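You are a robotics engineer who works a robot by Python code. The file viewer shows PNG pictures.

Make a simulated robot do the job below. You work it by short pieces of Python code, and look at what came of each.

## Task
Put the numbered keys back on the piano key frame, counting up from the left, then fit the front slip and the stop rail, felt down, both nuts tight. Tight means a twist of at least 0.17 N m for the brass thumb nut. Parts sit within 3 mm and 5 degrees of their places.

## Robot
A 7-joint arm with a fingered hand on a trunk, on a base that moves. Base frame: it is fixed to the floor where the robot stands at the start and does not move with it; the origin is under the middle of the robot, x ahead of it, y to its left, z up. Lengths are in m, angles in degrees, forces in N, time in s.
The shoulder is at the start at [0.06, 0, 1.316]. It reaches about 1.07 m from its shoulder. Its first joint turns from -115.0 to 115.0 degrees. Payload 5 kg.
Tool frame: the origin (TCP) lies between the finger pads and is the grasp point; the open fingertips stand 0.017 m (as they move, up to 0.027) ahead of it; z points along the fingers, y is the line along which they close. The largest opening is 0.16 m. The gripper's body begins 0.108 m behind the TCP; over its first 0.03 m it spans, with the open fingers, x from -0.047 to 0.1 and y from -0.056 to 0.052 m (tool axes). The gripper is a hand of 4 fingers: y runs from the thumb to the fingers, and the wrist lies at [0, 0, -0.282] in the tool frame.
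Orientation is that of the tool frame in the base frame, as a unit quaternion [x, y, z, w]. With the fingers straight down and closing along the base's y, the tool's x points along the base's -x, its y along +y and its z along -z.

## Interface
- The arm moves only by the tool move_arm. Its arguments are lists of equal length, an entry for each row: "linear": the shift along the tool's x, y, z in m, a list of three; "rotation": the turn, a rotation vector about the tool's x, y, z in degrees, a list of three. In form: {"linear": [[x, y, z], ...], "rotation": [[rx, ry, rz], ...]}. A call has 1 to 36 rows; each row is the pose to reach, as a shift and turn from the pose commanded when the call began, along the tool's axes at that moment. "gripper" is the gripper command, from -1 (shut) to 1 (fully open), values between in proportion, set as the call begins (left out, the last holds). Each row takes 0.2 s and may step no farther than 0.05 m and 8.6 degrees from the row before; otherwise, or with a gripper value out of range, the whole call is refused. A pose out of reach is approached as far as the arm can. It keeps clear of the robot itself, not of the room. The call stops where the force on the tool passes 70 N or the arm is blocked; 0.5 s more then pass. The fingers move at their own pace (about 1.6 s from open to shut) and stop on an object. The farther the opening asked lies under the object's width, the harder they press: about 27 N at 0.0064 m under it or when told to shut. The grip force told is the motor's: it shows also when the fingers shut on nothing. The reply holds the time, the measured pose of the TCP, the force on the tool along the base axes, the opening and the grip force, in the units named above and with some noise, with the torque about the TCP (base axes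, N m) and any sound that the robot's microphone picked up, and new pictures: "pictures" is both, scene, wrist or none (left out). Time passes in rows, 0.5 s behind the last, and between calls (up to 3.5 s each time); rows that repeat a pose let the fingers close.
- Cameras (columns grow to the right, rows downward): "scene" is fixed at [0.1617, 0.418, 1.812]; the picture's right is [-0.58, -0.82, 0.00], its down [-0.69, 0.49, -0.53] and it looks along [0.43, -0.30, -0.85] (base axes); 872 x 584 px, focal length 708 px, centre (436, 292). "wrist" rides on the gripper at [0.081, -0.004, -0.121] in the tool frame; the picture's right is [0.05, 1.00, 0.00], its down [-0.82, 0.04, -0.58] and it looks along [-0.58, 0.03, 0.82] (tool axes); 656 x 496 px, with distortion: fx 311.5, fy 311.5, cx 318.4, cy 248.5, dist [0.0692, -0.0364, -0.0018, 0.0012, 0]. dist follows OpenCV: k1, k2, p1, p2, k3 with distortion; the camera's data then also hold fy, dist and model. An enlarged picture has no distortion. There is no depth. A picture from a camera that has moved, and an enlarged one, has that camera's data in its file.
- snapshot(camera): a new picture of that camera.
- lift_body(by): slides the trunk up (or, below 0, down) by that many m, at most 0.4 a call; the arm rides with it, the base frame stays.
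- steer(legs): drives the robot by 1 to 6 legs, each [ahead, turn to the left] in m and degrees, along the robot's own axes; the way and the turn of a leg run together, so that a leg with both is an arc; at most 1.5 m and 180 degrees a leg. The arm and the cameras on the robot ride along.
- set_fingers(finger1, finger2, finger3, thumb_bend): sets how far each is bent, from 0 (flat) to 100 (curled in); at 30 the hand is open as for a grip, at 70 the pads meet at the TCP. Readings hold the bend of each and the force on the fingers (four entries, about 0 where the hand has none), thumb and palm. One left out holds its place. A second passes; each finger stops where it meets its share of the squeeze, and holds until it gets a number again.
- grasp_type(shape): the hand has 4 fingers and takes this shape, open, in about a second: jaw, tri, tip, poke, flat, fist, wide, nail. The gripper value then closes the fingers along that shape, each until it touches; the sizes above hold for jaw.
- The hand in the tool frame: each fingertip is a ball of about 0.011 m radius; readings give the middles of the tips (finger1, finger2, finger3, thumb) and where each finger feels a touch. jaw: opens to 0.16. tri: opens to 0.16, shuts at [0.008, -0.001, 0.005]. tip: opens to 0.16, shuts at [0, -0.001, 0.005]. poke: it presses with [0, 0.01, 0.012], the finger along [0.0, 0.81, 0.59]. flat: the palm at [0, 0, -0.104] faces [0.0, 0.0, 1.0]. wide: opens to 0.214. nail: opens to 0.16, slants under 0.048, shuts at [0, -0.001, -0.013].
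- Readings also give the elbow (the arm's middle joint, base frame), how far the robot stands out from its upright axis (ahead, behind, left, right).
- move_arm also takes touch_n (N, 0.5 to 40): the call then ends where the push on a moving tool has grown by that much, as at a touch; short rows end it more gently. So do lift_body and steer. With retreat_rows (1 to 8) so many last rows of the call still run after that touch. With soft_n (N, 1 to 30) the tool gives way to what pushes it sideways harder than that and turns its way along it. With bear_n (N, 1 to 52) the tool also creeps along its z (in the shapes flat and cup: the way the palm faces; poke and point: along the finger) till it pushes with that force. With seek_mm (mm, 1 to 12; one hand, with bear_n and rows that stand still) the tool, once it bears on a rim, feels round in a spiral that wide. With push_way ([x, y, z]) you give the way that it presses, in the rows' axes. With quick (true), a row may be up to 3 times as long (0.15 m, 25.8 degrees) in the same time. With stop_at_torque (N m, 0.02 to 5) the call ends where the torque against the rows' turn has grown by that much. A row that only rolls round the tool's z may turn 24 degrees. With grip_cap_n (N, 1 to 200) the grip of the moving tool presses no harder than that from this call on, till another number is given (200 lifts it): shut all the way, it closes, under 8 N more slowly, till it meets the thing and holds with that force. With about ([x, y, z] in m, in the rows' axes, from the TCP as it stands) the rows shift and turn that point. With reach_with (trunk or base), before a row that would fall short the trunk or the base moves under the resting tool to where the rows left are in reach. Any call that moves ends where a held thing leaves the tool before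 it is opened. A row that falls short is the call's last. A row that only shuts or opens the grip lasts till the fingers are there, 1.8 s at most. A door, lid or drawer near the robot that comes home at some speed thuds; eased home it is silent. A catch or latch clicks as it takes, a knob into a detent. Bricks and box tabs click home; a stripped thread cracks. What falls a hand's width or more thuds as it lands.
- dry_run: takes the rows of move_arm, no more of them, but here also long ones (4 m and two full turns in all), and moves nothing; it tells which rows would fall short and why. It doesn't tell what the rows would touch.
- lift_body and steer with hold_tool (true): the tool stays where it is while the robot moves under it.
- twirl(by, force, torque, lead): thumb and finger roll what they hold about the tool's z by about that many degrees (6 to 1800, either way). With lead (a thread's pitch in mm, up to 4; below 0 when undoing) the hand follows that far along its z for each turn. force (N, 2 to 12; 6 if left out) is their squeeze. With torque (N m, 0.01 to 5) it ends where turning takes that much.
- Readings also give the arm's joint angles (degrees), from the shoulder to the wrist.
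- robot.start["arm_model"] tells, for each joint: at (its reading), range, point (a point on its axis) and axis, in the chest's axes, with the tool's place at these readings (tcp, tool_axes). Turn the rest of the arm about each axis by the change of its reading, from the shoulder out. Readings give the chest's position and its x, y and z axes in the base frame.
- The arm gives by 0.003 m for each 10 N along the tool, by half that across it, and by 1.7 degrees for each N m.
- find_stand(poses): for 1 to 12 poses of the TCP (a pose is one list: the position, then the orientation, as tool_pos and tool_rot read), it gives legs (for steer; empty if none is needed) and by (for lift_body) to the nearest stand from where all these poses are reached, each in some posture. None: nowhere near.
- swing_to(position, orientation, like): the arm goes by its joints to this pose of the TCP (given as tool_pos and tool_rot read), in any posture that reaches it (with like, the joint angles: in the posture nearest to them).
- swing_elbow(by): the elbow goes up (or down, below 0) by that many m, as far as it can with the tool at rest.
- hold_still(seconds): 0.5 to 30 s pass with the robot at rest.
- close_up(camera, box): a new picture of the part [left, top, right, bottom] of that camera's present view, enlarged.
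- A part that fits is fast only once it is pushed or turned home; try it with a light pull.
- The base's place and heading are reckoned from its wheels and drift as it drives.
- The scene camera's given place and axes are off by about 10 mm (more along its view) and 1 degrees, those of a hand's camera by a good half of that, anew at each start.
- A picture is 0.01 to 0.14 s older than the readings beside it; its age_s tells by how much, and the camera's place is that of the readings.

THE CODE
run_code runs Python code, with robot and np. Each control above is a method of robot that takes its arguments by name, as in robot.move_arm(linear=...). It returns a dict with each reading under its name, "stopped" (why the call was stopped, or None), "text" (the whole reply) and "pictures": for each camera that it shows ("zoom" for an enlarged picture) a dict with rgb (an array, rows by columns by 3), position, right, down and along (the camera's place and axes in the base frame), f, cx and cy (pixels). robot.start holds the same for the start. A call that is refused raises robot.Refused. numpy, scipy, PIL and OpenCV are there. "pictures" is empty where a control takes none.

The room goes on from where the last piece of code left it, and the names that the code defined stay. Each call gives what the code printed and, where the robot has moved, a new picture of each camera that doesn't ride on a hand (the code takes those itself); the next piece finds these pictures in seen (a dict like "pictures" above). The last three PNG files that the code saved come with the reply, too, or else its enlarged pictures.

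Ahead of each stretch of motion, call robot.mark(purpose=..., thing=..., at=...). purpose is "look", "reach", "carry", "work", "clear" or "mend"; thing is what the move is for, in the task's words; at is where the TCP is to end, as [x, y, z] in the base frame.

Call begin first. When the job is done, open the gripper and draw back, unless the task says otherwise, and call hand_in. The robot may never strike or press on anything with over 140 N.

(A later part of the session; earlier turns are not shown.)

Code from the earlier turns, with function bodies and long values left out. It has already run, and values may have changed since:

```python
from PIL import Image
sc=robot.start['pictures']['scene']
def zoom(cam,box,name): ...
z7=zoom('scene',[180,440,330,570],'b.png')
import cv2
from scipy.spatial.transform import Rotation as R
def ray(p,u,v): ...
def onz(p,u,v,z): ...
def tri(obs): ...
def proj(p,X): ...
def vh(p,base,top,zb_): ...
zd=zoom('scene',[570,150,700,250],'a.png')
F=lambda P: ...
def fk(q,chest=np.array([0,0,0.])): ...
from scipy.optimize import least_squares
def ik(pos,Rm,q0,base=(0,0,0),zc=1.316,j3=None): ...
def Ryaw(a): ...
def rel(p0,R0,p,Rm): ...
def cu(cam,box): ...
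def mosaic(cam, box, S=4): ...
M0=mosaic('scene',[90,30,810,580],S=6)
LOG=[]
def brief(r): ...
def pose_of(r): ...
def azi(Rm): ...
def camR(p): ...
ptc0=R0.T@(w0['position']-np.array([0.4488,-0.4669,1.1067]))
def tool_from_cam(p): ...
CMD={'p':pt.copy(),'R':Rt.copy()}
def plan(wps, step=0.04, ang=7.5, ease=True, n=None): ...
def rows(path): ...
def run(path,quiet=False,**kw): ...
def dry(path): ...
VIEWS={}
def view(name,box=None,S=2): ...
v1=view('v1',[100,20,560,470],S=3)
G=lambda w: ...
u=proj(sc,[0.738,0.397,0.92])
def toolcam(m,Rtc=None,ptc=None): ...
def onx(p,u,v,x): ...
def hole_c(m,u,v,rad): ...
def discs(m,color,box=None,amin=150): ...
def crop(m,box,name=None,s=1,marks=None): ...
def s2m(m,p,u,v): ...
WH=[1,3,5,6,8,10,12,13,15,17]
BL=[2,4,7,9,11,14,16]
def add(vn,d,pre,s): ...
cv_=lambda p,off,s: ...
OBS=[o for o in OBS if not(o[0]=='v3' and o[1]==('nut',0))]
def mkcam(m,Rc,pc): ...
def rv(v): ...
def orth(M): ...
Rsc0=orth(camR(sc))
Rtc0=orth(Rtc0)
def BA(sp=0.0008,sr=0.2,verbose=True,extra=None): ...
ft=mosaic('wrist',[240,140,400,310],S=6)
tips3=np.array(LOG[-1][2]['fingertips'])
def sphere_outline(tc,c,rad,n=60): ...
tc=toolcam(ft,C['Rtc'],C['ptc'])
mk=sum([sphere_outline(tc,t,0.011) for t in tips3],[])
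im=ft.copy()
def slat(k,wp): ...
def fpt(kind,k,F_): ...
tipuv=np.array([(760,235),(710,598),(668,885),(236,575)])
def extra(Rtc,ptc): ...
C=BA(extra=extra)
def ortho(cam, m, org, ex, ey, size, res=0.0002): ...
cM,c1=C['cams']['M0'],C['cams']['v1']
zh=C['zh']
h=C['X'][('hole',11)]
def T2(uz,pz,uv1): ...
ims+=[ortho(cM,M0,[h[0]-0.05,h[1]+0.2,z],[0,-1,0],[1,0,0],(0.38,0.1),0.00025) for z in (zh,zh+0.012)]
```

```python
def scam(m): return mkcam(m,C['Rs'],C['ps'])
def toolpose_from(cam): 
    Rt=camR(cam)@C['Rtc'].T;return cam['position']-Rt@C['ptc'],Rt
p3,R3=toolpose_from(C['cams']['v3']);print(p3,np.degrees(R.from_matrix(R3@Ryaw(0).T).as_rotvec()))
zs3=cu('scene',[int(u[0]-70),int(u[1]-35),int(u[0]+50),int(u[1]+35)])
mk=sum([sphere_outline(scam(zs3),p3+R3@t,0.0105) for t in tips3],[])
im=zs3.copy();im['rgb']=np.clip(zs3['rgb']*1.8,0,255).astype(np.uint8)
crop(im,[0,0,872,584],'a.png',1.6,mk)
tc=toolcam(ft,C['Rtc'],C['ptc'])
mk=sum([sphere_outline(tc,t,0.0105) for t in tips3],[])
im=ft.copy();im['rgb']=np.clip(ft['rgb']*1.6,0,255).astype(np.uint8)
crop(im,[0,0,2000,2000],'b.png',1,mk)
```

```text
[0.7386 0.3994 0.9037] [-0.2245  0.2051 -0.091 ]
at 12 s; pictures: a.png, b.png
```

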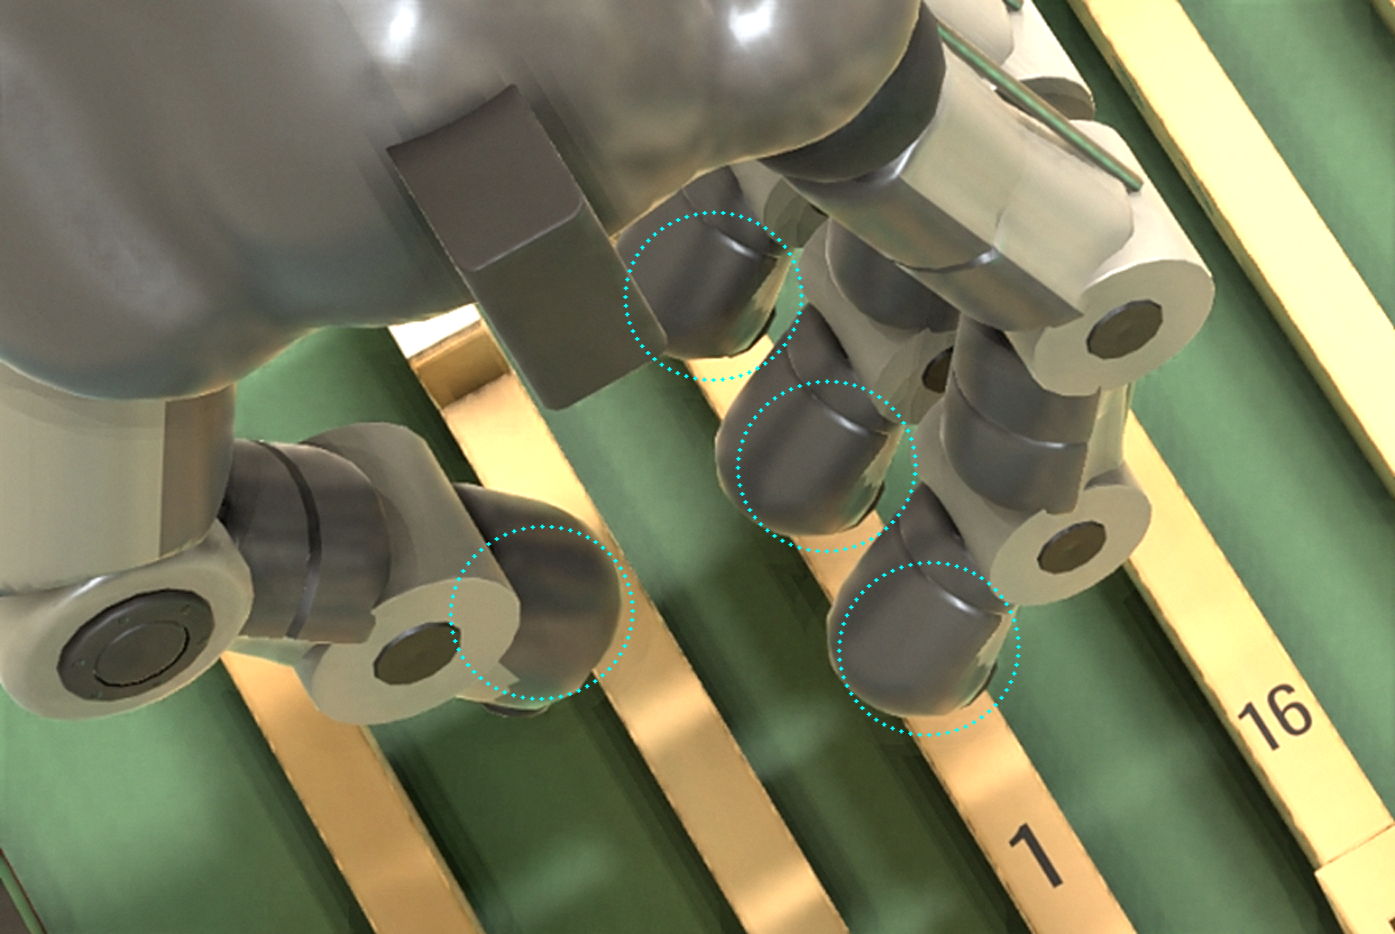

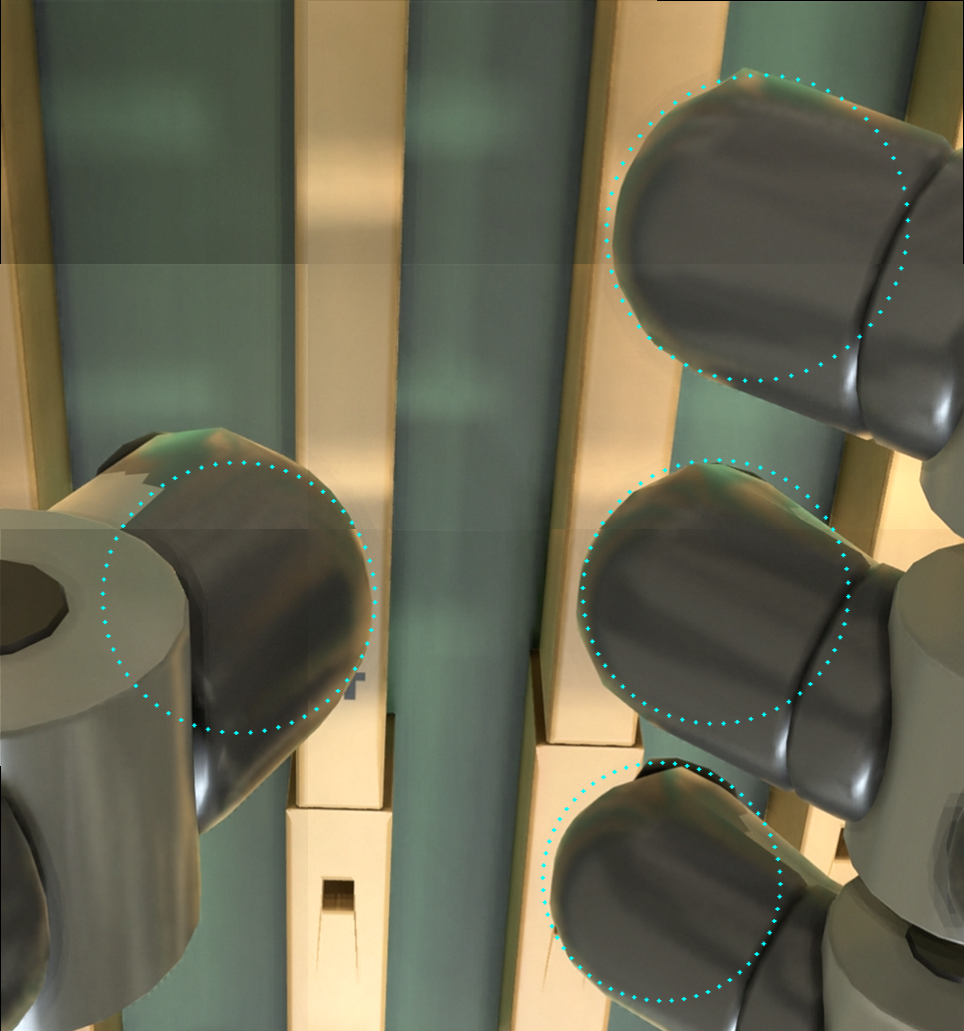

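```python
TIPOBS=[('v3',t,zs3,np.array(q)/1.6) for t,q in zip(tips3,[(702,277),(807,450),(917,632),(531,610)])]
src=None
def BA(sp=0.0008,sr=0.15,verbose=True):
    vs=sorted({o[0] for o in OBS if 'raw' in VIEWS[o[0]]});pts=sorted({o[1] for o in OBS if o[1][0] not in('red','grn','tip')},key=str)
    ip={p:i for i,p in enumerate(pts)};iv={v:i for i,v in enumerate(vs)}
    X0=[]
    for p in pts:
        o=[o for o in OBS if o[1]==p][0];X0.append(C['X'][p] if p in C['X'] else onz(C['cams'].get(o[0],VIEWS[o[0]]),o[2],o[3],0.85))
    F0=C['F'].copy();F0[4]=0.0137
    x=np.r_[np.zeros(12),F0,0.847,np.zeros(6*len(vs)),np.ravel(X0)]
    T={v:tool_from_cam(VIEWS[v]['raw']) for v in vs};allv={o[0] for o in OBS}
    def unpack(x):
        Rs=rv(x[0:3])@Rsc0;ps=sc['position']+x[3:6];Rtc=rv(x[6:9])@Rtc0;ptc=ptc0+x[9:12]
        cams={};tp={}
        for v in allv:
            if v in iv:
                d=x[24+6*iv[v]:30+6*iv[v]];Rt=rv(d[:3])@T[v][1];pt=T[v][0]+d[3:];tp[v]=(pt,Rt)
                cams[v]=mkcam(VIEWS[v],Rt@Rtc,pt+Rt@ptc)
            else: cams[v]=mkcam(VIEWS[v],Rs,ps)
        return Rs,ps,Rtc,ptc,cams,x[12:23],x[24+6*len(vs):].reshape(-1,3),tp
    def res(x):
        Rs,ps,Rtc,ptc,cams,F_,X,tp=unpack(x);e=[]
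        for v,p,u_,w_,s in OBS:
            P=X[ip[p]] if p in ip else fpt(p[0],p[1],F_)
            e+=list((proj(cams[v],P)-(u_,w_))/s)
        e+=list(x[0:3]/np.radians(1))+list(x[3:6]/0.012)+list(x[6:9]/np.radians(0.6))+list(x[9:12]/0.005)+[(x[16]-0.0137)*1e3]
        for i in range(len(vs)): e+=list(x[24+6*i:27+6*i]/np.radians(sr))+list(x[27+6*i:30+6*i]/sp)
        for p in pts:
            if p[0]=='hole': e.append((X[ip[p]][2]-x[23])/0.0002)
        for g in('blk','nut','stud'):
            zz=np.array([X[ip[p]][2] for p in pts if p[0]==g]);e+=list((zz-zz.mean())/0.0002)
        e+=list(extra(Rtc,ptc))
        for v,t,m,q in TIPOBS: e+=list((proj(mkcam(m,Rs,ps),tp[v][0]+tp[v][1]@t)-q)/6)
        return np.array(e)
    s=least_squares(res,x,x_scale=0.001,loss='soft_l1',f_scale=2)
    Rs,ps,Rtc,ptc,cams,F_,X,tp=unpack(s.x)
    sd=np.sqrt(np.diag(np.linalg.inv(s.jac.T@s.jac)))
    if verbose:
        print('cost',s.cost,'n',len(s.fun));print('scene d',np.degrees(s.x[:3]),s.x[3:6]*1e3,'\nwrist d',np.degrees(s.x[6:9]),s.x[9:12]*1e3,'sd',np.degrees(sd[6:9]),sd[9:12]*1e3)
        print('frame',F_,np.degrees(F_[3]),'zhole',s.x[23])
        for v in vs: print(v,np.degrees(s.x[24+6*iv[v]:27+6*iv[v]]),s.x[27+6*iv[v]:30+6*iv[v]]*1e3)
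        for o,ee in zip(OBS,s.fun[:2*len(OBS)].reshape(-1,2)):
            if np.abs(ee).max()>2.5: print('  out',o[:2],ee*o[4])
    return dict(Rs=Rs,ps=ps,Rtc=Rtc,ptc=ptc,cams=cams,F=F_,X={p:X[ip[p]] for p in pts},zh=s.x[23],tp=tp)
C=BA()
def Rz(a): return R.from_euler('z',a,degrees=True).as_matrix()
def Rx(a): return R.from_euler('x',a,degrees=True).as_matrix()
def Ry(a): return R.from_euler('y',a,degrees=True).as_matrix()
def grip_pose(hole,yaw,along,h,roll=3.5,lat=0.0,g=(0,-0.002,0.0042)):
    Rk=Rz(yaw);Rt=Rk@Rx(-roll)@Ryaw(0)
    return hole+Rk@np.array([along,lat,h])-Rt@np.array(g),Rt
h4=C['X'][('hole',4)];b4=C['X'][('blk',4)];y4=np.degrees(np.arctan2(*(b4-h4)[[1,0]]));print(h4,y4)
pg,Rg=grip_pose(h4,y4,-0.079,0.0123-0.0025);print(pg,Rg)
robot.mark(purpose='reach',thing='key 4',at=[float(x) for x in pg])
r=run(plan([((CMD['p']+pg)/2*[1,1,0]+[0,0,0.902],Rg),(pg+[0,0,0.022],Rg)]),gripper=G(0.015))
v4=view('v4',[200,0,440,420],S=3);Image.fromarray(v4['rgb']).save('a.png')
```

```text
cost 14.217456283578748 n 284
scene d [ 0.1324  0.4289 -0.2061] [  0.3594 -12.4356 -11.0672] 
wrist d [-0.6207 -0.1349  0.236 ] [-0.0818 -5.5397  2.3852] sd [0.142  0.1604 0.1558] [0.6375 0.5096 0.7835]
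frame [ 0.6757  0.0095  0.8552  0.0284  0.0137  0.0141  0.1478  0.0965  0.0237 -0.     -0.0114] 1.6254263082264897 zhole 0.8454175955149615
v1 [-0.0476 -0.0003 -0.0129] [-0.3637  0.0381  1.054 ]
v2 [ 0.0667 -0.0664  0.0561] [ 0.6745  0.0083 -0.131 ]
v3 [-0.0739  0.051  -0.0591] [-0.2724  0.0027 -0.7852]
[0.6564 0.4157 0.8454] -0.4594632688108483
[0.5774 0.4146 0.8596] [[ 1.     -0.008  -0.0005]
 [-0.008  -0.9981 -0.061 ]
 [ 0.      0.061  -0.9981]]
cmd [0.5774 0.4146 0.8816] -0.46 rows 6
t 13.8 stop None pos [0.5776, 0.4155, 0.8827] rot [1.0, -0.006, 0.001, 0.031] F [0.7, 0.4, 0.1] T [-0.01, -0.05, 0.05] w 0.0153 gf 0.0
  J [-58.8, 49.8, 22.6, 88.4, -41.1, 58.2, 144.4] chest [0.1443, -0.0264, 1.1863] ff [0.1, 0.1, 0.0, 0.0, 0.1, 0.0] tips [[0.0299, 0.0179, 0.0062], [0.0002, 0.0184, 0.0058], [-0.0303, 0.018, 0.0063], [-0.0012, -0.0201, 0.0038]] {"joints allow a turn about the tool's z of": [70.0, -330.0]}
v4 cam-derived tool [0.5775 0.417  0.8819] diff mm [0.0826 2.4032 0.3855] rot diff [-0.0644 -0.0042 -0.2191] (1263, 725, 3) 949.7
at 14 s; pictures: scene, a.png
```

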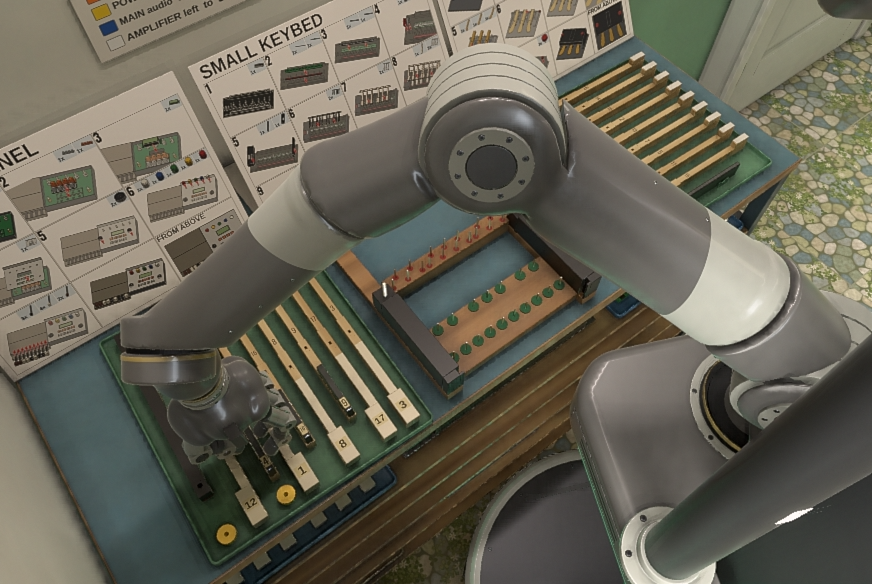

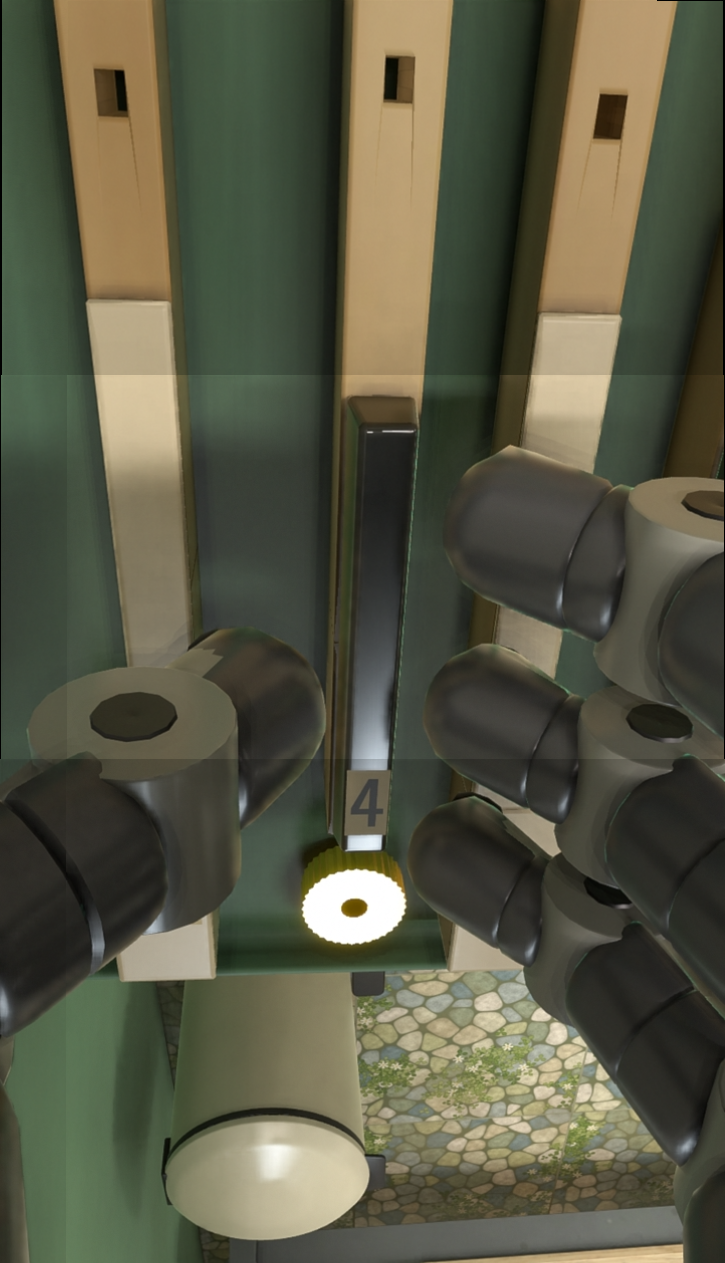

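```python
def wcam(m,pt,Rt): return mkcam(m,Rt@C['Rtc'],pt+Rt@C['ptc'])
def bil(img,P):
    return cv2.remap(img,P[...,0].astype(np.float32),P[...,1].astype(np.float32),cv2.INTER_LINEAR,borderMode=cv2.BORDER_REPLICATE)
def edge_pts(m,a,b,rng,n=12,pol=0,inset=0.15,ch=None):
    # sub-pixel edge points near the image segment a-b; pol>0: brighter to the right of a->b (normal (-dy,dx))
    if 'flt' not in m: m['flt']=cv2.GaussianBlur(m['rgb'].astype(np.float32),(0,0),0.8)
    a=np.array(a,float);b=np.array(b,float);d=(b-a)/np.linalg.norm(b-a);nn=np.array([-d[1],d[0]])
    ts=np.linspace(inset,1-inset,n);s=np.arange(-rng,rng+0.01,0.25);out=[]
    hw=max(1,min(4,np.linalg.norm(b-a)*(1-2*inset)/n/2))
    for t in ts:
        c=a+t*(b-a)
        if not(2<c[0]<m['rgb'].shape[1]-3 and 2<c[1]<m['rgb'].shape[0]-3): continue
        P=c+s[None,:,None]*nn+np.linspace(-hw,hw,5)[:,None,None]*d
        pr=bil(m['flt'],P).mean(0);g=cv2.GaussianBlur(np.gradient(pr,axis=0),(1,0),sigmaX=0.01,sigmaY=2)
        gg=g.mean(1) if ch is None else g@np.array(ch,np.float32)
        sc_=np.linalg.norm(g,axis=1) if pol==0 else gg*pol
        i=int(np.argmax(sc_))
        if i<2 or i>len(s)-3 or sc_[i]<0.3: continue
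        den=sc_[i-1]-2*sc_[i]+sc_[i+1];off=0.5*(sc_[i-1]-sc_[i+1])/den if den<0 else 0
        out.append(c+(s[i]+off*0.25)*nn)
    return np.array(out)
def fitline(P):
    P=np.array(P);k=np.ones(len(P),bool)
    for _ in range(4):
        c=P[k].mean(0);n_=np.linalg.svd(P[k]-c)[2][1];e=(P-c)@n_;k=np.abs(e)<=max(0.4,2.0*np.median(np.abs(e)))
    return np.r_[n_,-n_@c]
def quad(m,cs,rng=4,pol=0):
    cs=np.array(cs,float)
    for it in range(2):
        Ls=[fitline(edge_pts(m,cs[i],cs[(i+1)%4],rng if it==0 else min(rng,3),pol=pol)) for i in range(4)]
        cs=np.array([(lambda x:x[:2]/x[2])(np.cross(Ls[i-1],Ls[i])) for i in range(4)])
    return cs
def qcen(cs):
    h=np.c_[cs,np.ones(4)];x=np.cross(np.cross(h[0],h[2]),np.cross(h[1],h[3]));return x[:2]/x[2]
q4=quad(v4,[(385,56),(414,57),(413,103),(384,102)]);q12=quad(v4,[(95,69),(125,70),(128,116),(97,115)]);q1=quad(v4,[(599,93),(627,94),(624,139),(595,138)])
ql=quad(v4,[(347,770),(388,771),(385,834),(345,833)])
print(q4,q12,q1,ql)
add('v4',{4:qcen(q4),12:qcen(q12),1:qcen(q1)},'hole',0.5);add('v4',{1:(354,908)},'nut',1.0)
C=BA()
c4=C['cams']['v4'];h4=C['X'][('hole',4)];zh=C['zh']
print('hole corners',[(onz(c4,*q,zh)-h4)*1e3 for q in q4]);print('label',[(onz(c4,*q,zh+0.0123)-h4)*1e3 for q in ql])
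print('black back base',(onz(c4,350,396,zh)-h4)*1e3,(onz(c4,415,398,zh)-h4)*1e3,'top',(onz(c4,363,430,zh+0.0123)-h4)*1e3,(onz(c4,415,432,zh+0.0123)-h4)*1e3)
print('tool',C['tp']['v4'][0],(C['tp']['v4'][0]-CMD['p'])*1e3,np.degrees(R.from_matrix(C['tp']['v4'][1]@CMD['R'].T).as_rotvec()))
zz=zoom('wrist',[290,0,380,68],'a.png');zz2=zoom('wrist',[200,0,290,68],'b.png')
```

```text
[[385.0933  56.6575]
 [414.8971  54.86  ]
 [412.8927 103.3723]
 [382.9418 101.7449]] [[ 92.9744  67.8965]
 [123.7511  69.8837]
 [128.1571 116.9995]
 [ 97.5627 115.5741]] [[599.4195  93.4424]
 [627.5461  94.8058]
 [620.7419 139.1808]
 [592.3593 138.0809]] [[346.6964 769.837 ]
 [389.9433 769.6146]
 [384.9827 834.164 ]
 [343.818  835.0702]]
cost 15.161099015670565 n 298
scene d [ 0.113   0.4156 -0.2759] [  1.25   -11.6884 -12.2627] 
wrist d [-0.6449 -0.0695  0.2927] [-0.3046 -5.4808  2.4864] sd [0.138  0.1465 0.1334] [0.5885 0.4906 0.765 ]
frame [ 0.6759  0.0095  0.855   0.0273  0.0137  0.014   0.1476  0.0964  0.0236  0.     -0.0114] 1.5667596257613168 zhole 0.8450897610797637
v1 [-0.0414  0.004  -0.0264] [-0.4076  0.0853  0.9412]
v2 [ 0.0367 -0.0471  0.0571] [ 0.8271  0.0827 -0.2758]
v3 [-0.0761  0.0222 -0.0783] [ 0.2107 -0.2054 -1.0293]
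v4 [ 0.0041 -0.0027  0.0261] [-0.5908  0.0828  0.3854]
hole corners [array([ 2.3784,  1.9292, -0.0108]), array([ 2.7131, -2.0412, -0.0108]), array([-2.6417, -2.1403, -0.0108]), array([-2.5937,  1.9671, -0.0108])]
label [array([-106.923 ,    4.7717,   12.2892]), array([-107.0373,   -3.4425,   12.2892]), array([-123.1211,   -3.3254,   12.2892]), array([-123.1237,    4.8916,   12.2892])]
black back base [-41.6074   5.2876  -0.0108] [-41.7651  -5.1688  -0.0108] top [-43.1795   4.1032  12.2892] [-43.3826  -3.7712  12.2892]
tool [0.5769 0.4171 0.8823] [-0.5083  2.486   0.771 ] [-0.0603 -0.0068 -0.193 ]
at 14 s; pictures: a.png, b.png
```

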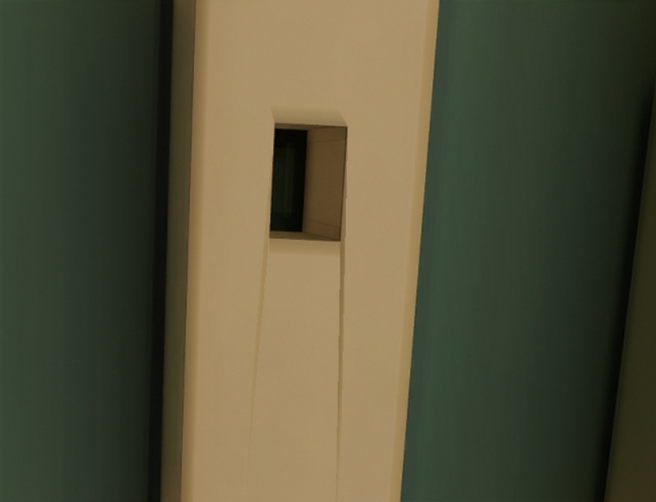

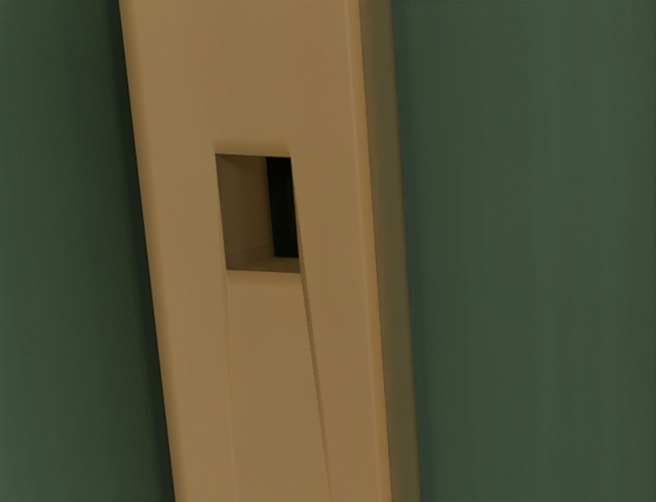

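```python
def corr(tgt,act):
    # command that should bring the actual pose onto the target, given the present error
    dR=CMD['R']@act[1].T
    return tgt[0]+(CMD['p']-act[0]),dR@tgt[1]
GP=(0,-0.001,0.0049)
y4=-0.45
tg=grip_pose(h4,y4,-0.079,0.0123-0.0025,lat=0.0008,g=GP);pc,Rc=corr(tg,C['tp']['v4']);print(tg[0],pc)
r=run([(pc+[0,0,0.011],Rc),(pc+[0,0,0.003],Rc),(pc,Rc)],touch_n=4)
v5=view('v5',[240,0,400,330],S=4);Image.fromarray(v5['rgb']).save('a.png')
u=proj(scam(sc),pc);zs=zoom('scene',[int(u[0]-60),int(u[1]-40),int(u[0]+70),int(u[1]+50)],'b.png')
```

```text
[0.5782 0.4163 0.8599] [0.5787 0.4138 0.8591]
cmd [0.5787 0.4138 0.8591] -0.26 rows 3
t 15.1 stop None pos [0.5794, 0.4153, 0.8597] rot [1.0, 0.0, -0.002, 0.031] F [1.2, 1.0, 0.1] T [-0.03, 0.01, 0.0] w 0.0153 gf 0.0
  J [-58.4, 52.3, 22.9, 88.0, -42.4, 56.6, 145.3] chest [0.1446, -0.0267, 1.1852] ff [0.2, 0.1, 0.0, 0.1, 0.0, 0.1] tips [[0.0299, 0.0179, 0.0062], [0.0002, 0.0184, 0.0058], [-0.0303, 0.018, 0.0063], [-0.0012, -0.0201, 0.0038]] {"joints allow a turn about the tool's z of": [80.0, -330.0]}
v5 cam-derived tool [0.5787 0.4159 0.8588] diff mm [ 0.0576  2.0705 -0.2687] rot diff [-0.1715  0.1048  0.1174] (1320, 662, 3) 1265.0
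at 15 s; pictures: scene, a.png, b.png
```

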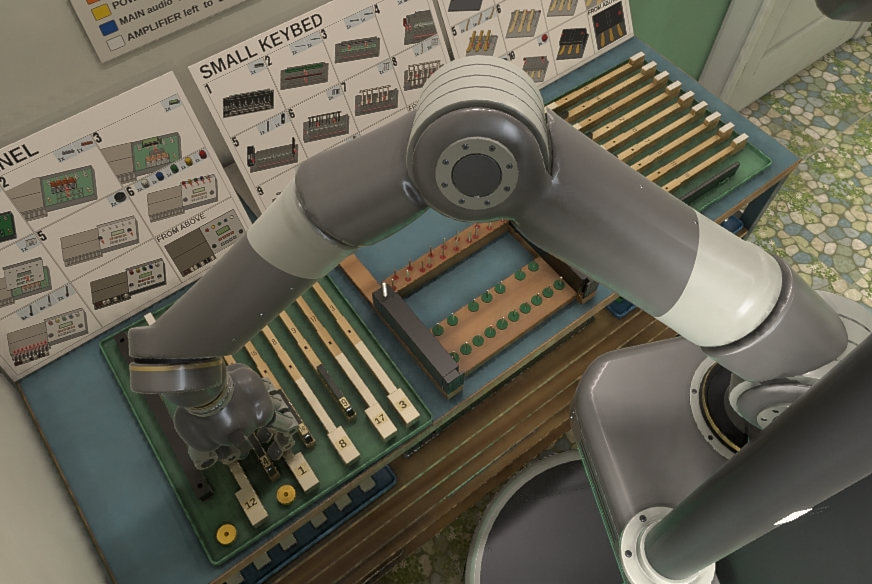

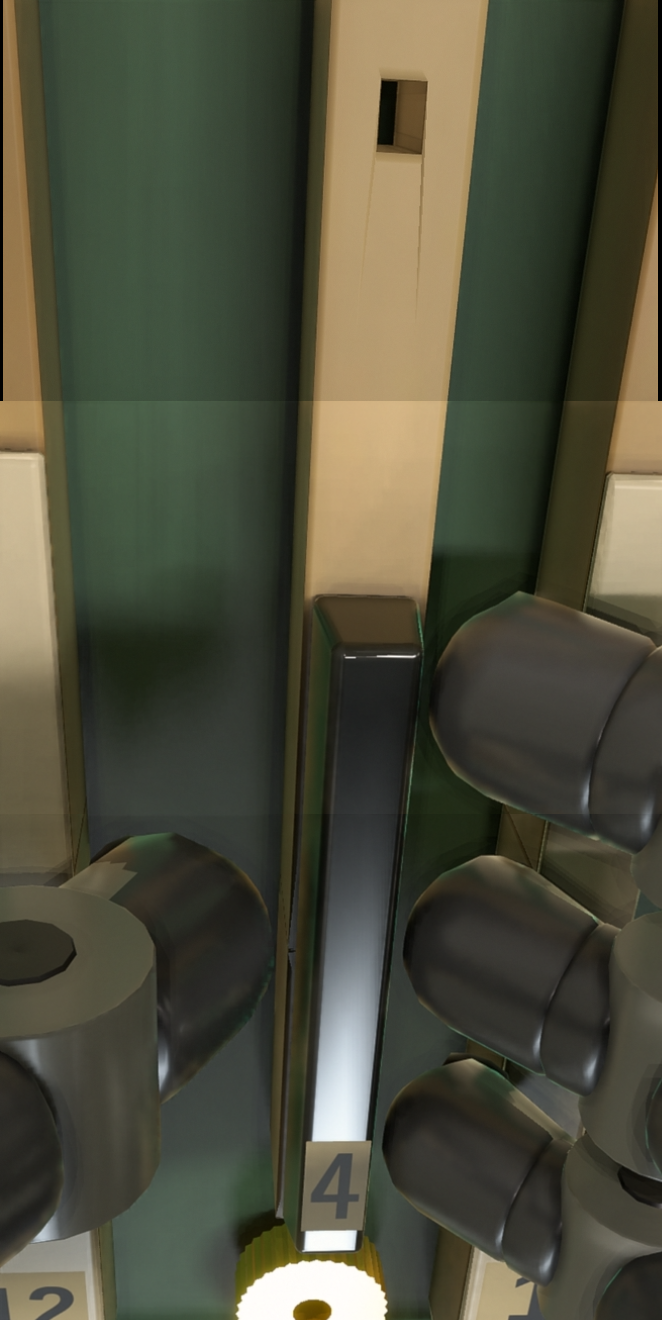

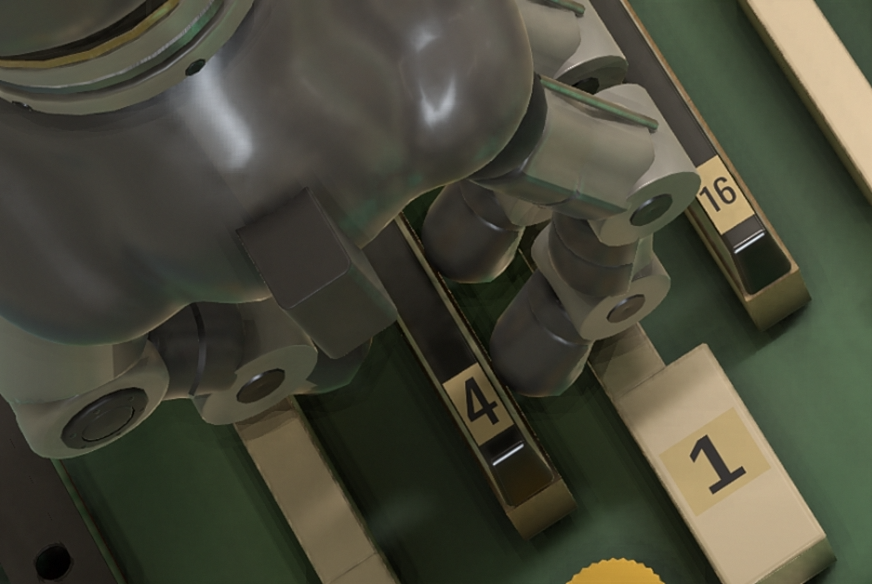

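```python
r=run([(CMD['p']+[0,-0.0014,0],CMD['R'])])
r=run([(CMD['p'],CMD['R'])],gripper=-1)
v6=view('v6',[240,0,400,330],S=4)
Image.fromarray(np.hstack([v5['rgb'],v6['rgb']])).save('a.png')
zs=zoom('scene',[int(u[0]-60),int(u[1]-40),int(u[0]+70),int(u[1]+50)],'b.png')
```

```text
cmd [0.5787 0.4124 0.8591] -0.26 rows 1
t 15.4 stop None pos [0.5801, 0.4129, 0.8588] rot [1.0, 0.0, -0.001, 0.031] F [0.3, 0.4, 0.3] T [-0.04, -0.02, -0.02] w 0.0153 gf 0.1
  J [-58.4, 52.3, 22.8, 88.1, -42.4, 56.4, 145.4] chest [0.1445, -0.0269, 1.1852] ff [0.4, 0.0, 0.1, 0.0, 0.0, 0.0] tips [[0.0299, 0.0179, 0.0062], [0.0002, 0.0184, 0.0058], [-0.0303, 0.018, 0.0063], [-0.0012, -0.0201, 0.0038]] {'touch': [[0.03, 0.024, 0.0154], None, None, None], "joints allow a turn about the tool's z of": [80.0, -330.0]}
cmd [0.5787 0.4124 0.8591] -0.26 rows 1
t 16.7 stop None pos [0.5801, 0.4129, 0.8586] rot [1.0, 0.0, -0.001, 0.031] F [0.4, -0.5, -0.9] T [0.01, -0.03, -0.02] w 0.0072 gf 27.5
  J [-58.4, 52.3, 22.8, 88.1, -42.4, 56.4, 145.4] chest [0.1445, -0.0268, 1.1852] ff [8.2, 7.9, 7.3, 0.0, 23.0, 0.1] tips [[0.0301, 0.0118, 0.0056], [-0.0003, 0.0129, 0.0065], [-0.03, 0.0114, 0.0061], [-0.0006, -0.0157, 0.0035]] {'mean force': [-0.06, -0.31, 0.34], 'touch': [[0.0303, 0.0037, 0.0056], [0.0004, 0.0035, 0.0065], [-0.0301, 0.0027, 0.006], [-0.0002, -0.0054, 0.0052]], "joints allow a turn about the tool's z of": [80.0, -330.0]}
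v6 cam-derived tool [0.5785 0.4154 0.8578] diff mm [-0.1402  2.9799 -1.2586] rot diff [-0.2585  0.2409  0.0525] (1320, 662, 3) 1265.0
at 17 s; pictures: scene, a.png, b.png
```

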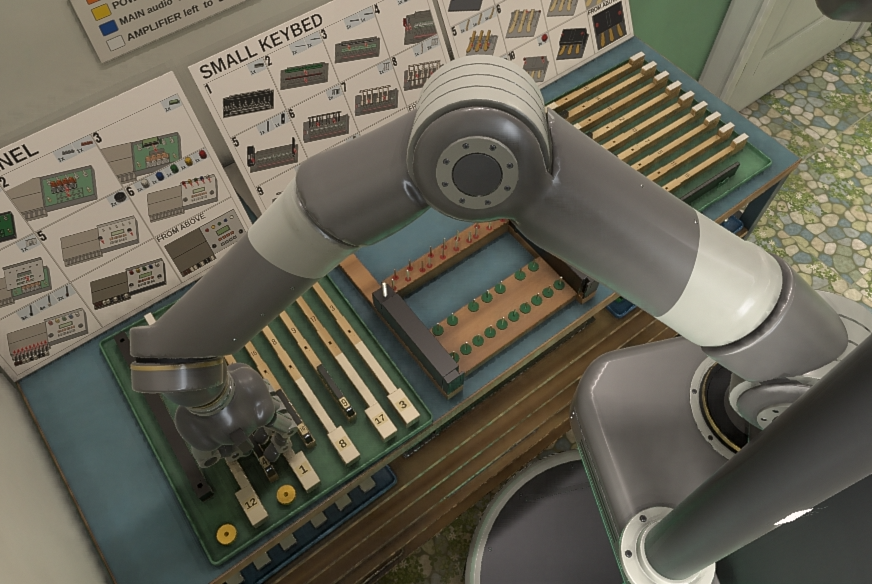

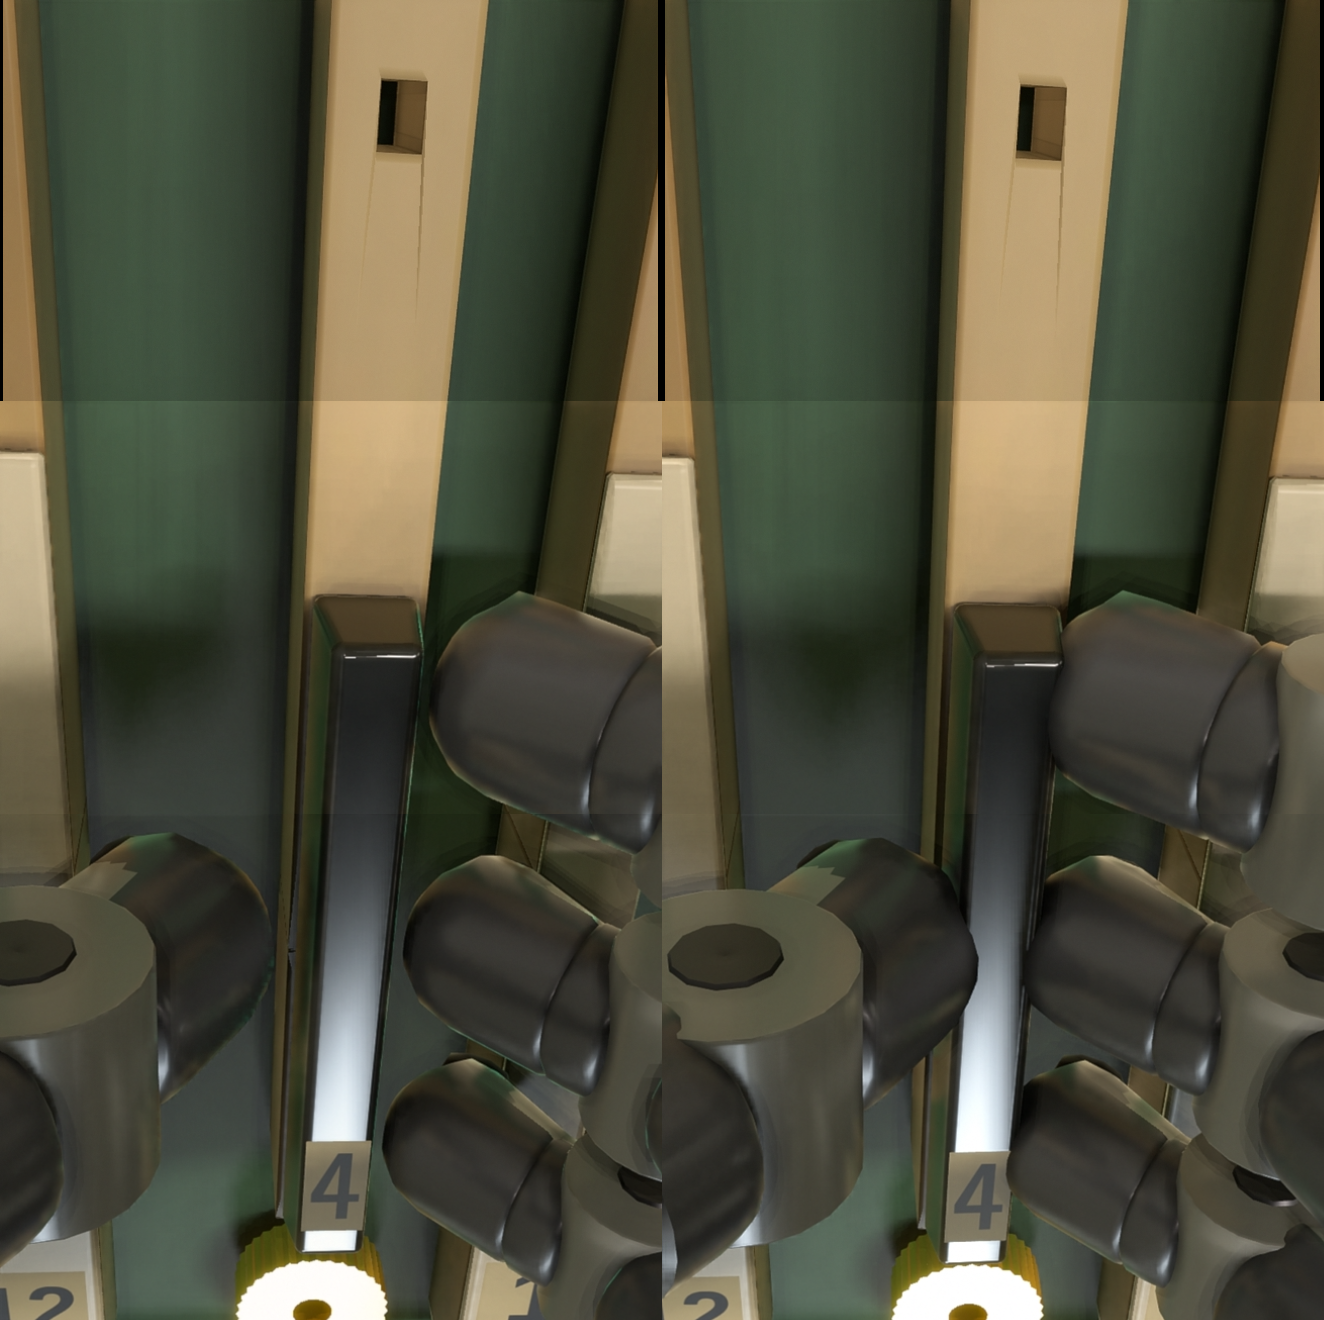

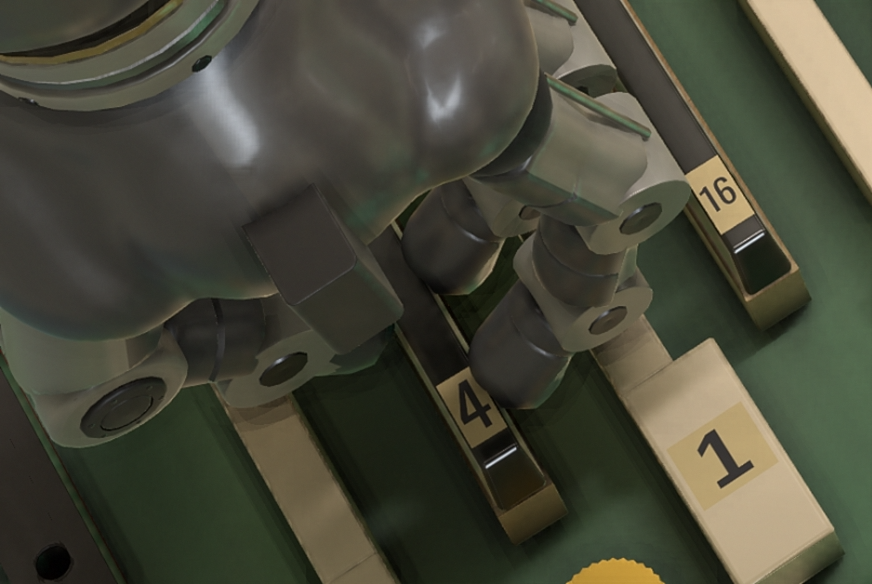

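```python
q5=quad(v5,[(380,78),(427,81),(422,154),(376,152)],3);l5=quad(v5,[(307,1141),(371,1141),(366,1231),(303,1230)],3)
print(q5,l5)
add('v5',{4:qcen(q5)},'hole',0.5);add('v5',{4:qcen(l5)},'lab',0.7);add('v4',{4:qcen(ql)},'lab',0.7);add('v5',{1:(312,1312)},'nut',1.5)
lM=quad(M0,[s2m(M0,z7,*p) for p in [(459,75),(490,65),(508,113),(481,126)]],4);print(lM);add('M0',{4:qcen(lM)},'lab',0.8)
C=BA()
h4=C['X'][('hole',4)];l4=C['X'][('lab',4)];print(h4,(l4-h4)*1e3)
y4=np.degrees(np.arctan2(*(h4-l4)[[1,0]]));print(y4)
c5=C['cams']['v5'];Rk=Rz(y4)
def inkey(cam,uv,z): return Rk.T@(onz(cam,*uv,h4[2]+z)-h4)*1e3
print('hole',[inkey(c5,q,0) for q in q5]);print('lab',[inkey(c5,q,(l4-h4)[2]) for q in l5])
for nm,a,b,z,pol in [('right',(487,10),(432,580),0,0),('lefttop',(331,10),(305,580),-0.0005,0),('leftbot',(314,10),(290,580),-0.018,0),('see',(397,85),(394,143),-0.018,0),('blackbase',(320,595),(415,598),0,0)]:
    P=edge_pts(v5,a,b,5,n=6,pol=pol);print(nm,np.array([inkey(c5,p,z)[:2] for p in P]).round(2).tolist())
crop(v5,[280,0,520,700],'a.png',2)
```

```text
[[380.7438  78.4673]
 [427.6444  80.4361]
 [422.1267 154.1873]
 [375.9317 151.5435]] [[ 305.8241 1140.9885]
 [ 370.6487 1140.4475]
 [ 361.6217 1229.6994]
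 [ 300.3277 1230.6189]]
[[1021.5551 2574.6494]
 [1062.074  2549.3374]
 [1086.0763 2612.6264]
 [1055.5593 2632.1803]]
cost 17.03110697498179 n 314
scene d [ 0.0843  0.4442 -0.3169] [  2.4737 -11.0743 -12.7387] 
wrist d [-0.6405 -0.0681  0.2919] [-0.3846 -5.4372  2.6245] sd [0.1359 0.1419 0.1242] [0.5735 0.4826 0.7615]
frame [ 0.6761  0.0095  0.855   0.0269  0.0137  0.014   0.1475  0.0963  0.0236  0.     -0.0114] 1.5388168358284113 zhole 0.8451502268921617
v1 [-0.0405 -0.0001 -0.0432] [-0.4289  0.1232  0.9636]
v2 [ 0.0227 -0.0564  0.0345] [ 0.9503  0.1492 -0.1889]
v3 [-0.0862  0.0001 -0.1124] [ 0.4231 -0.433  -1.0035]
v4 [ 0.017  -0.0326  0.032 ] [-0.1854 -0.1409  0.4537]
v5 [0.0159 0.0531 0.0624] [-0.6966  0.339  -0.1752]
[0.6575 0.4153 0.8452] [-115.0424    0.649    12.2333]
-0.32320450278581914
hole [array([2.5473, 1.9966, 0.    ]), array([ 2.6159, -2.0078,  0.    ]), array([-2.6116, -2.0571,  0.    ]), array([-2.6143,  2.0025,  0.    ])]
lab [array([-106.975 ,    4.1559,   12.2333]), array([-107.0196,   -4.1218,   12.2333]), array([-123.1693,   -4.1217,   12.2333]), array([-123.1258,    4.1564,   12.2333])]
right [[1.8, -6.47], [-3.95, -6.46], [-10.06, -6.46], [-16.58, -6.45], [-23.53, -6.45], [-30.97, -6.44]]
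lefttop [[1.14, 6.44], [-4.59, 6.45], [-10.69, 6.46], [-17.18, 6.46], [-24.12, 6.46], [-31.54, 6.47]]
leftbot [[1.0, 6.62], [-5.49, 6.62], [-12.39, 6.61], [-19.75, 6.64], [-27.6, 6.65], [-36.01, 6.65]]
see [[1.56, -1.67], [0.92, -1.67], [0.27, -1.68], [-0.38, -1.67], [-1.04, -1.68], [-1.7, -1.67]]
blackbase [[-41.26, 3.36], [-41.23, 1.96], [-41.25, 0.56], [-41.24, -0.84], [-41.27, -2.25], [-41.24, -3.66]]
at 17 s; pictures: a.png
```

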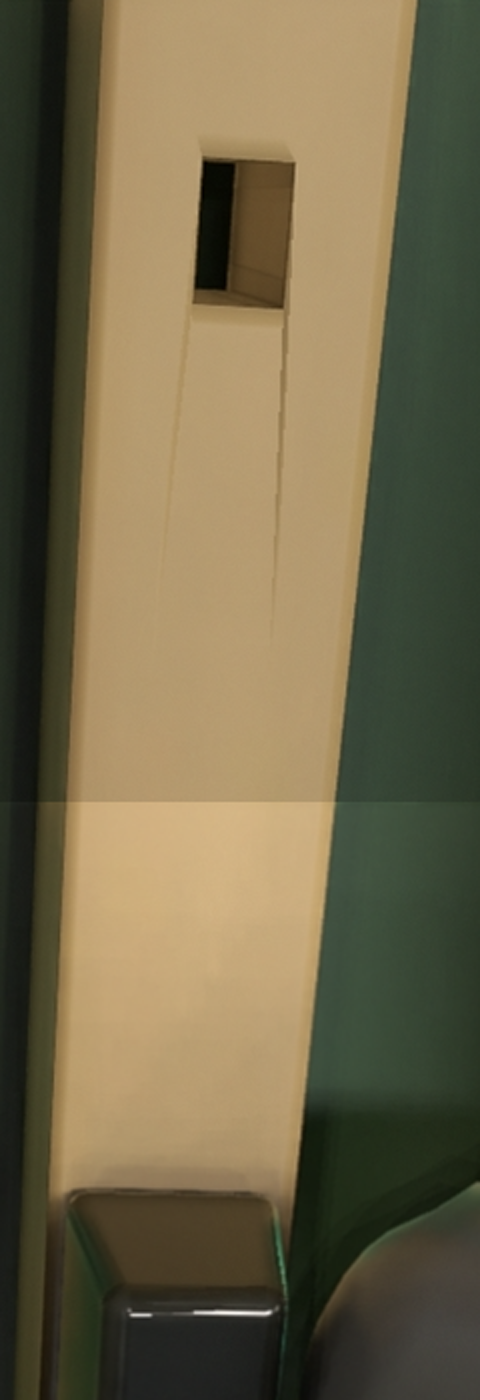

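```python
def kw(k): return 12.9 if (k-1)%12<5 else 12.23
def E(a,b,n=8,rng=1.0,pol=0,s=1.0,ch=None): return (np.array(a)*1e-3,np.array(b)*1e-3,n,rng,pol,s,ch)
def rect(x0,x1,y,z,pol,s=1.0,n=5,rng=0.7,y0=0):
    c=[(x0,y0+y,z),(x0,y0-y,z),(x1,y0-y,z),(x1,y0+y,z)]   # x0>x1: clockwise in the picture from above; pol>0 = brighter inside
    return [E(c[i],c[(i+1)%4],n,rng,pol,s) for i in range(4)]
def black_edges(k,side=1):
    w=kw(k)/2
    e=rect(2.58,-2.61,2.02,0,-1,rng=0.6)+rect(-107.0,-123.15,4.14,12.23,0,1.5,rng=0.8)
    e+=[E((8,-w,0),(-40,-w,0),14,1.0,1,1.0),E((-40,w,-0.5),(8,w,-0.5),14,0.5,1,1.0),E((-41.25,4,0),(-41.25,-4,0),5,0.8,-1,2)]
    e+=[E((2.2,-2.03,-15.5),(-2.2,-2.03,-15.5),5,0.6,-1,0.7),E((-40,w+0.17,-18),(8,w+0.17,-18),12,0.45,1,2.0,ch=(1,-0.6,0))]
    return e
def track(m,cam,edges,Ro,po,prior=(3,3,3,3,3,3),iters=(2.5,1.5,1,1),draw=None,sig=0.06,pv=np.zeros(3)):
    # pose of an object from its edges; prior: sd of rotation (deg) and shift (mm) about the start, object axes, pivot pv
    x=np.zeros(6);sd0=np.r_[np.radians(prior[:3]),np.array(prior[3:])*1e-3]
    def pose(x):
        Rn=Ro@rv(x[:3]);return Rn,po+Ro@pv+Ro@x[3:]-Rn@pv
    for mult in iters:
        Rn,pn=pose(x);meas=[]
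        for a,b,n,rng,pol,s,ch in edges:
            A=Rn@a+pn;B=Rn@b+pn;za=(A-cam['position'])@cam['along'];zb_=(B-cam['position'])@cam['along']
            if min(za,zb_)<0.02: continue
            ppm=cam['f']/((za+zb_)/2)*1e-3
            P=edge_pts(m,proj(cam,A),proj(cam,B),max(2,rng*mult*ppm),n=n,pol=pol,ch=ch)
            if len(P): meas.append((a,b,P,s*max(sig*ppm,0.4),ppm))
        def res(x):
            Rn,pn=pose(x);e=[x/sd0]
            for a,b,P,s,_ in meas:
                ua,ub=proj(cam,Rn@a+pn),proj(cam,Rn@b+pn);d=(ub-ua)/np.linalg.norm(ub-ua)
                e.append((P-ua)@np.array([-d[1],d[0]])/s)
            return np.concatenate(e)
        sol=least_squares(res,x,x_scale=1e-3,loss='cauchy',f_scale=1.5);x=sol.x
    Rn,pn=pose(x);sd=np.sqrt(np.diag(np.linalg.inv(sol.jac.T@sol.jac)))
    info=dict(inl=float((np.abs(sol.fun[6:])<2).mean()),n=len(sol.fun)-6,sd=np.r_[np.degrees(sd[:3]),sd[3:]*1e3].round(2),d=np.r_[np.degrees(x[:3]),x[3:]*1e3].round(2))
    if draw is not None:
        for a,b,P,s,_ in meas:
            ua,ub=proj(cam,Rn@a+pn),proj(cam,Rn@b+pn)
            cv2.line(draw,tuple((ua*16).astype(int)),tuple((ub*16).astype(int)),(255,0,255),1,cv2.LINE_AA,4)
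            for p in P: cv2.circle(draw,tuple((p*16).astype(int)),20,(0,255,255),-1,cv2.LINE_AA,4)
    return Rn,pn,info
def tcam(m): return toolcam(m,C['Rtc'],C['ptc'])
def eul(Rm): return R.from_matrix(Rm).as_euler('xyz',degrees=True)
pt5,Rt5=C['tp']['v5'];Rk5=Rt5.T@Rk;pk5=Rt5.T@(h4-pt5)
d5=v5['rgb'].copy();Ra,pa,inf=track(v5,tcam(v5),black_edges(4),Rk5,pk5,iters=(1,1),draw=d5);print(inf,pa)
d6=v6['rgb'].copy()
q6=quad(v6,[(1020-662,86),(1067-662,88),(1062-662,161),(1016-662,159)],3)
pk6=pk5+(onz(tcam(v6),*qcen(q6),pk5[2])-pk5)
Rb,pb,inf=track(v6,tcam(v6),black_edges(4),Rk5,pk6,draw=d6);print(inf,pb)
Image.fromarray(np.hstack([d5,d6])).save('a.png')
```

```text
{'inl': 1.0, 'n': 85, 'sd': array([0.11, 0.1 , 0.03, 0.02, 0.03, 0.17]), 'd': array([ 0.06, -0.03, -0.02, -0.  , -0.  ,  0.05])} [ 0.0795 -0.0001  0.0132]
{'inl': 0.9761904761904762, 'n': 84, 'sd': array([0.11, 0.1 , 0.03, 0.02, 0.02, 0.18]), 'd': array([ 1.6 ,  0.2 , -0.43,  0.02,  0.12,  1.13])} [ 0.079  -0.002   0.0121]
at 17 s; pictures: a.png
```

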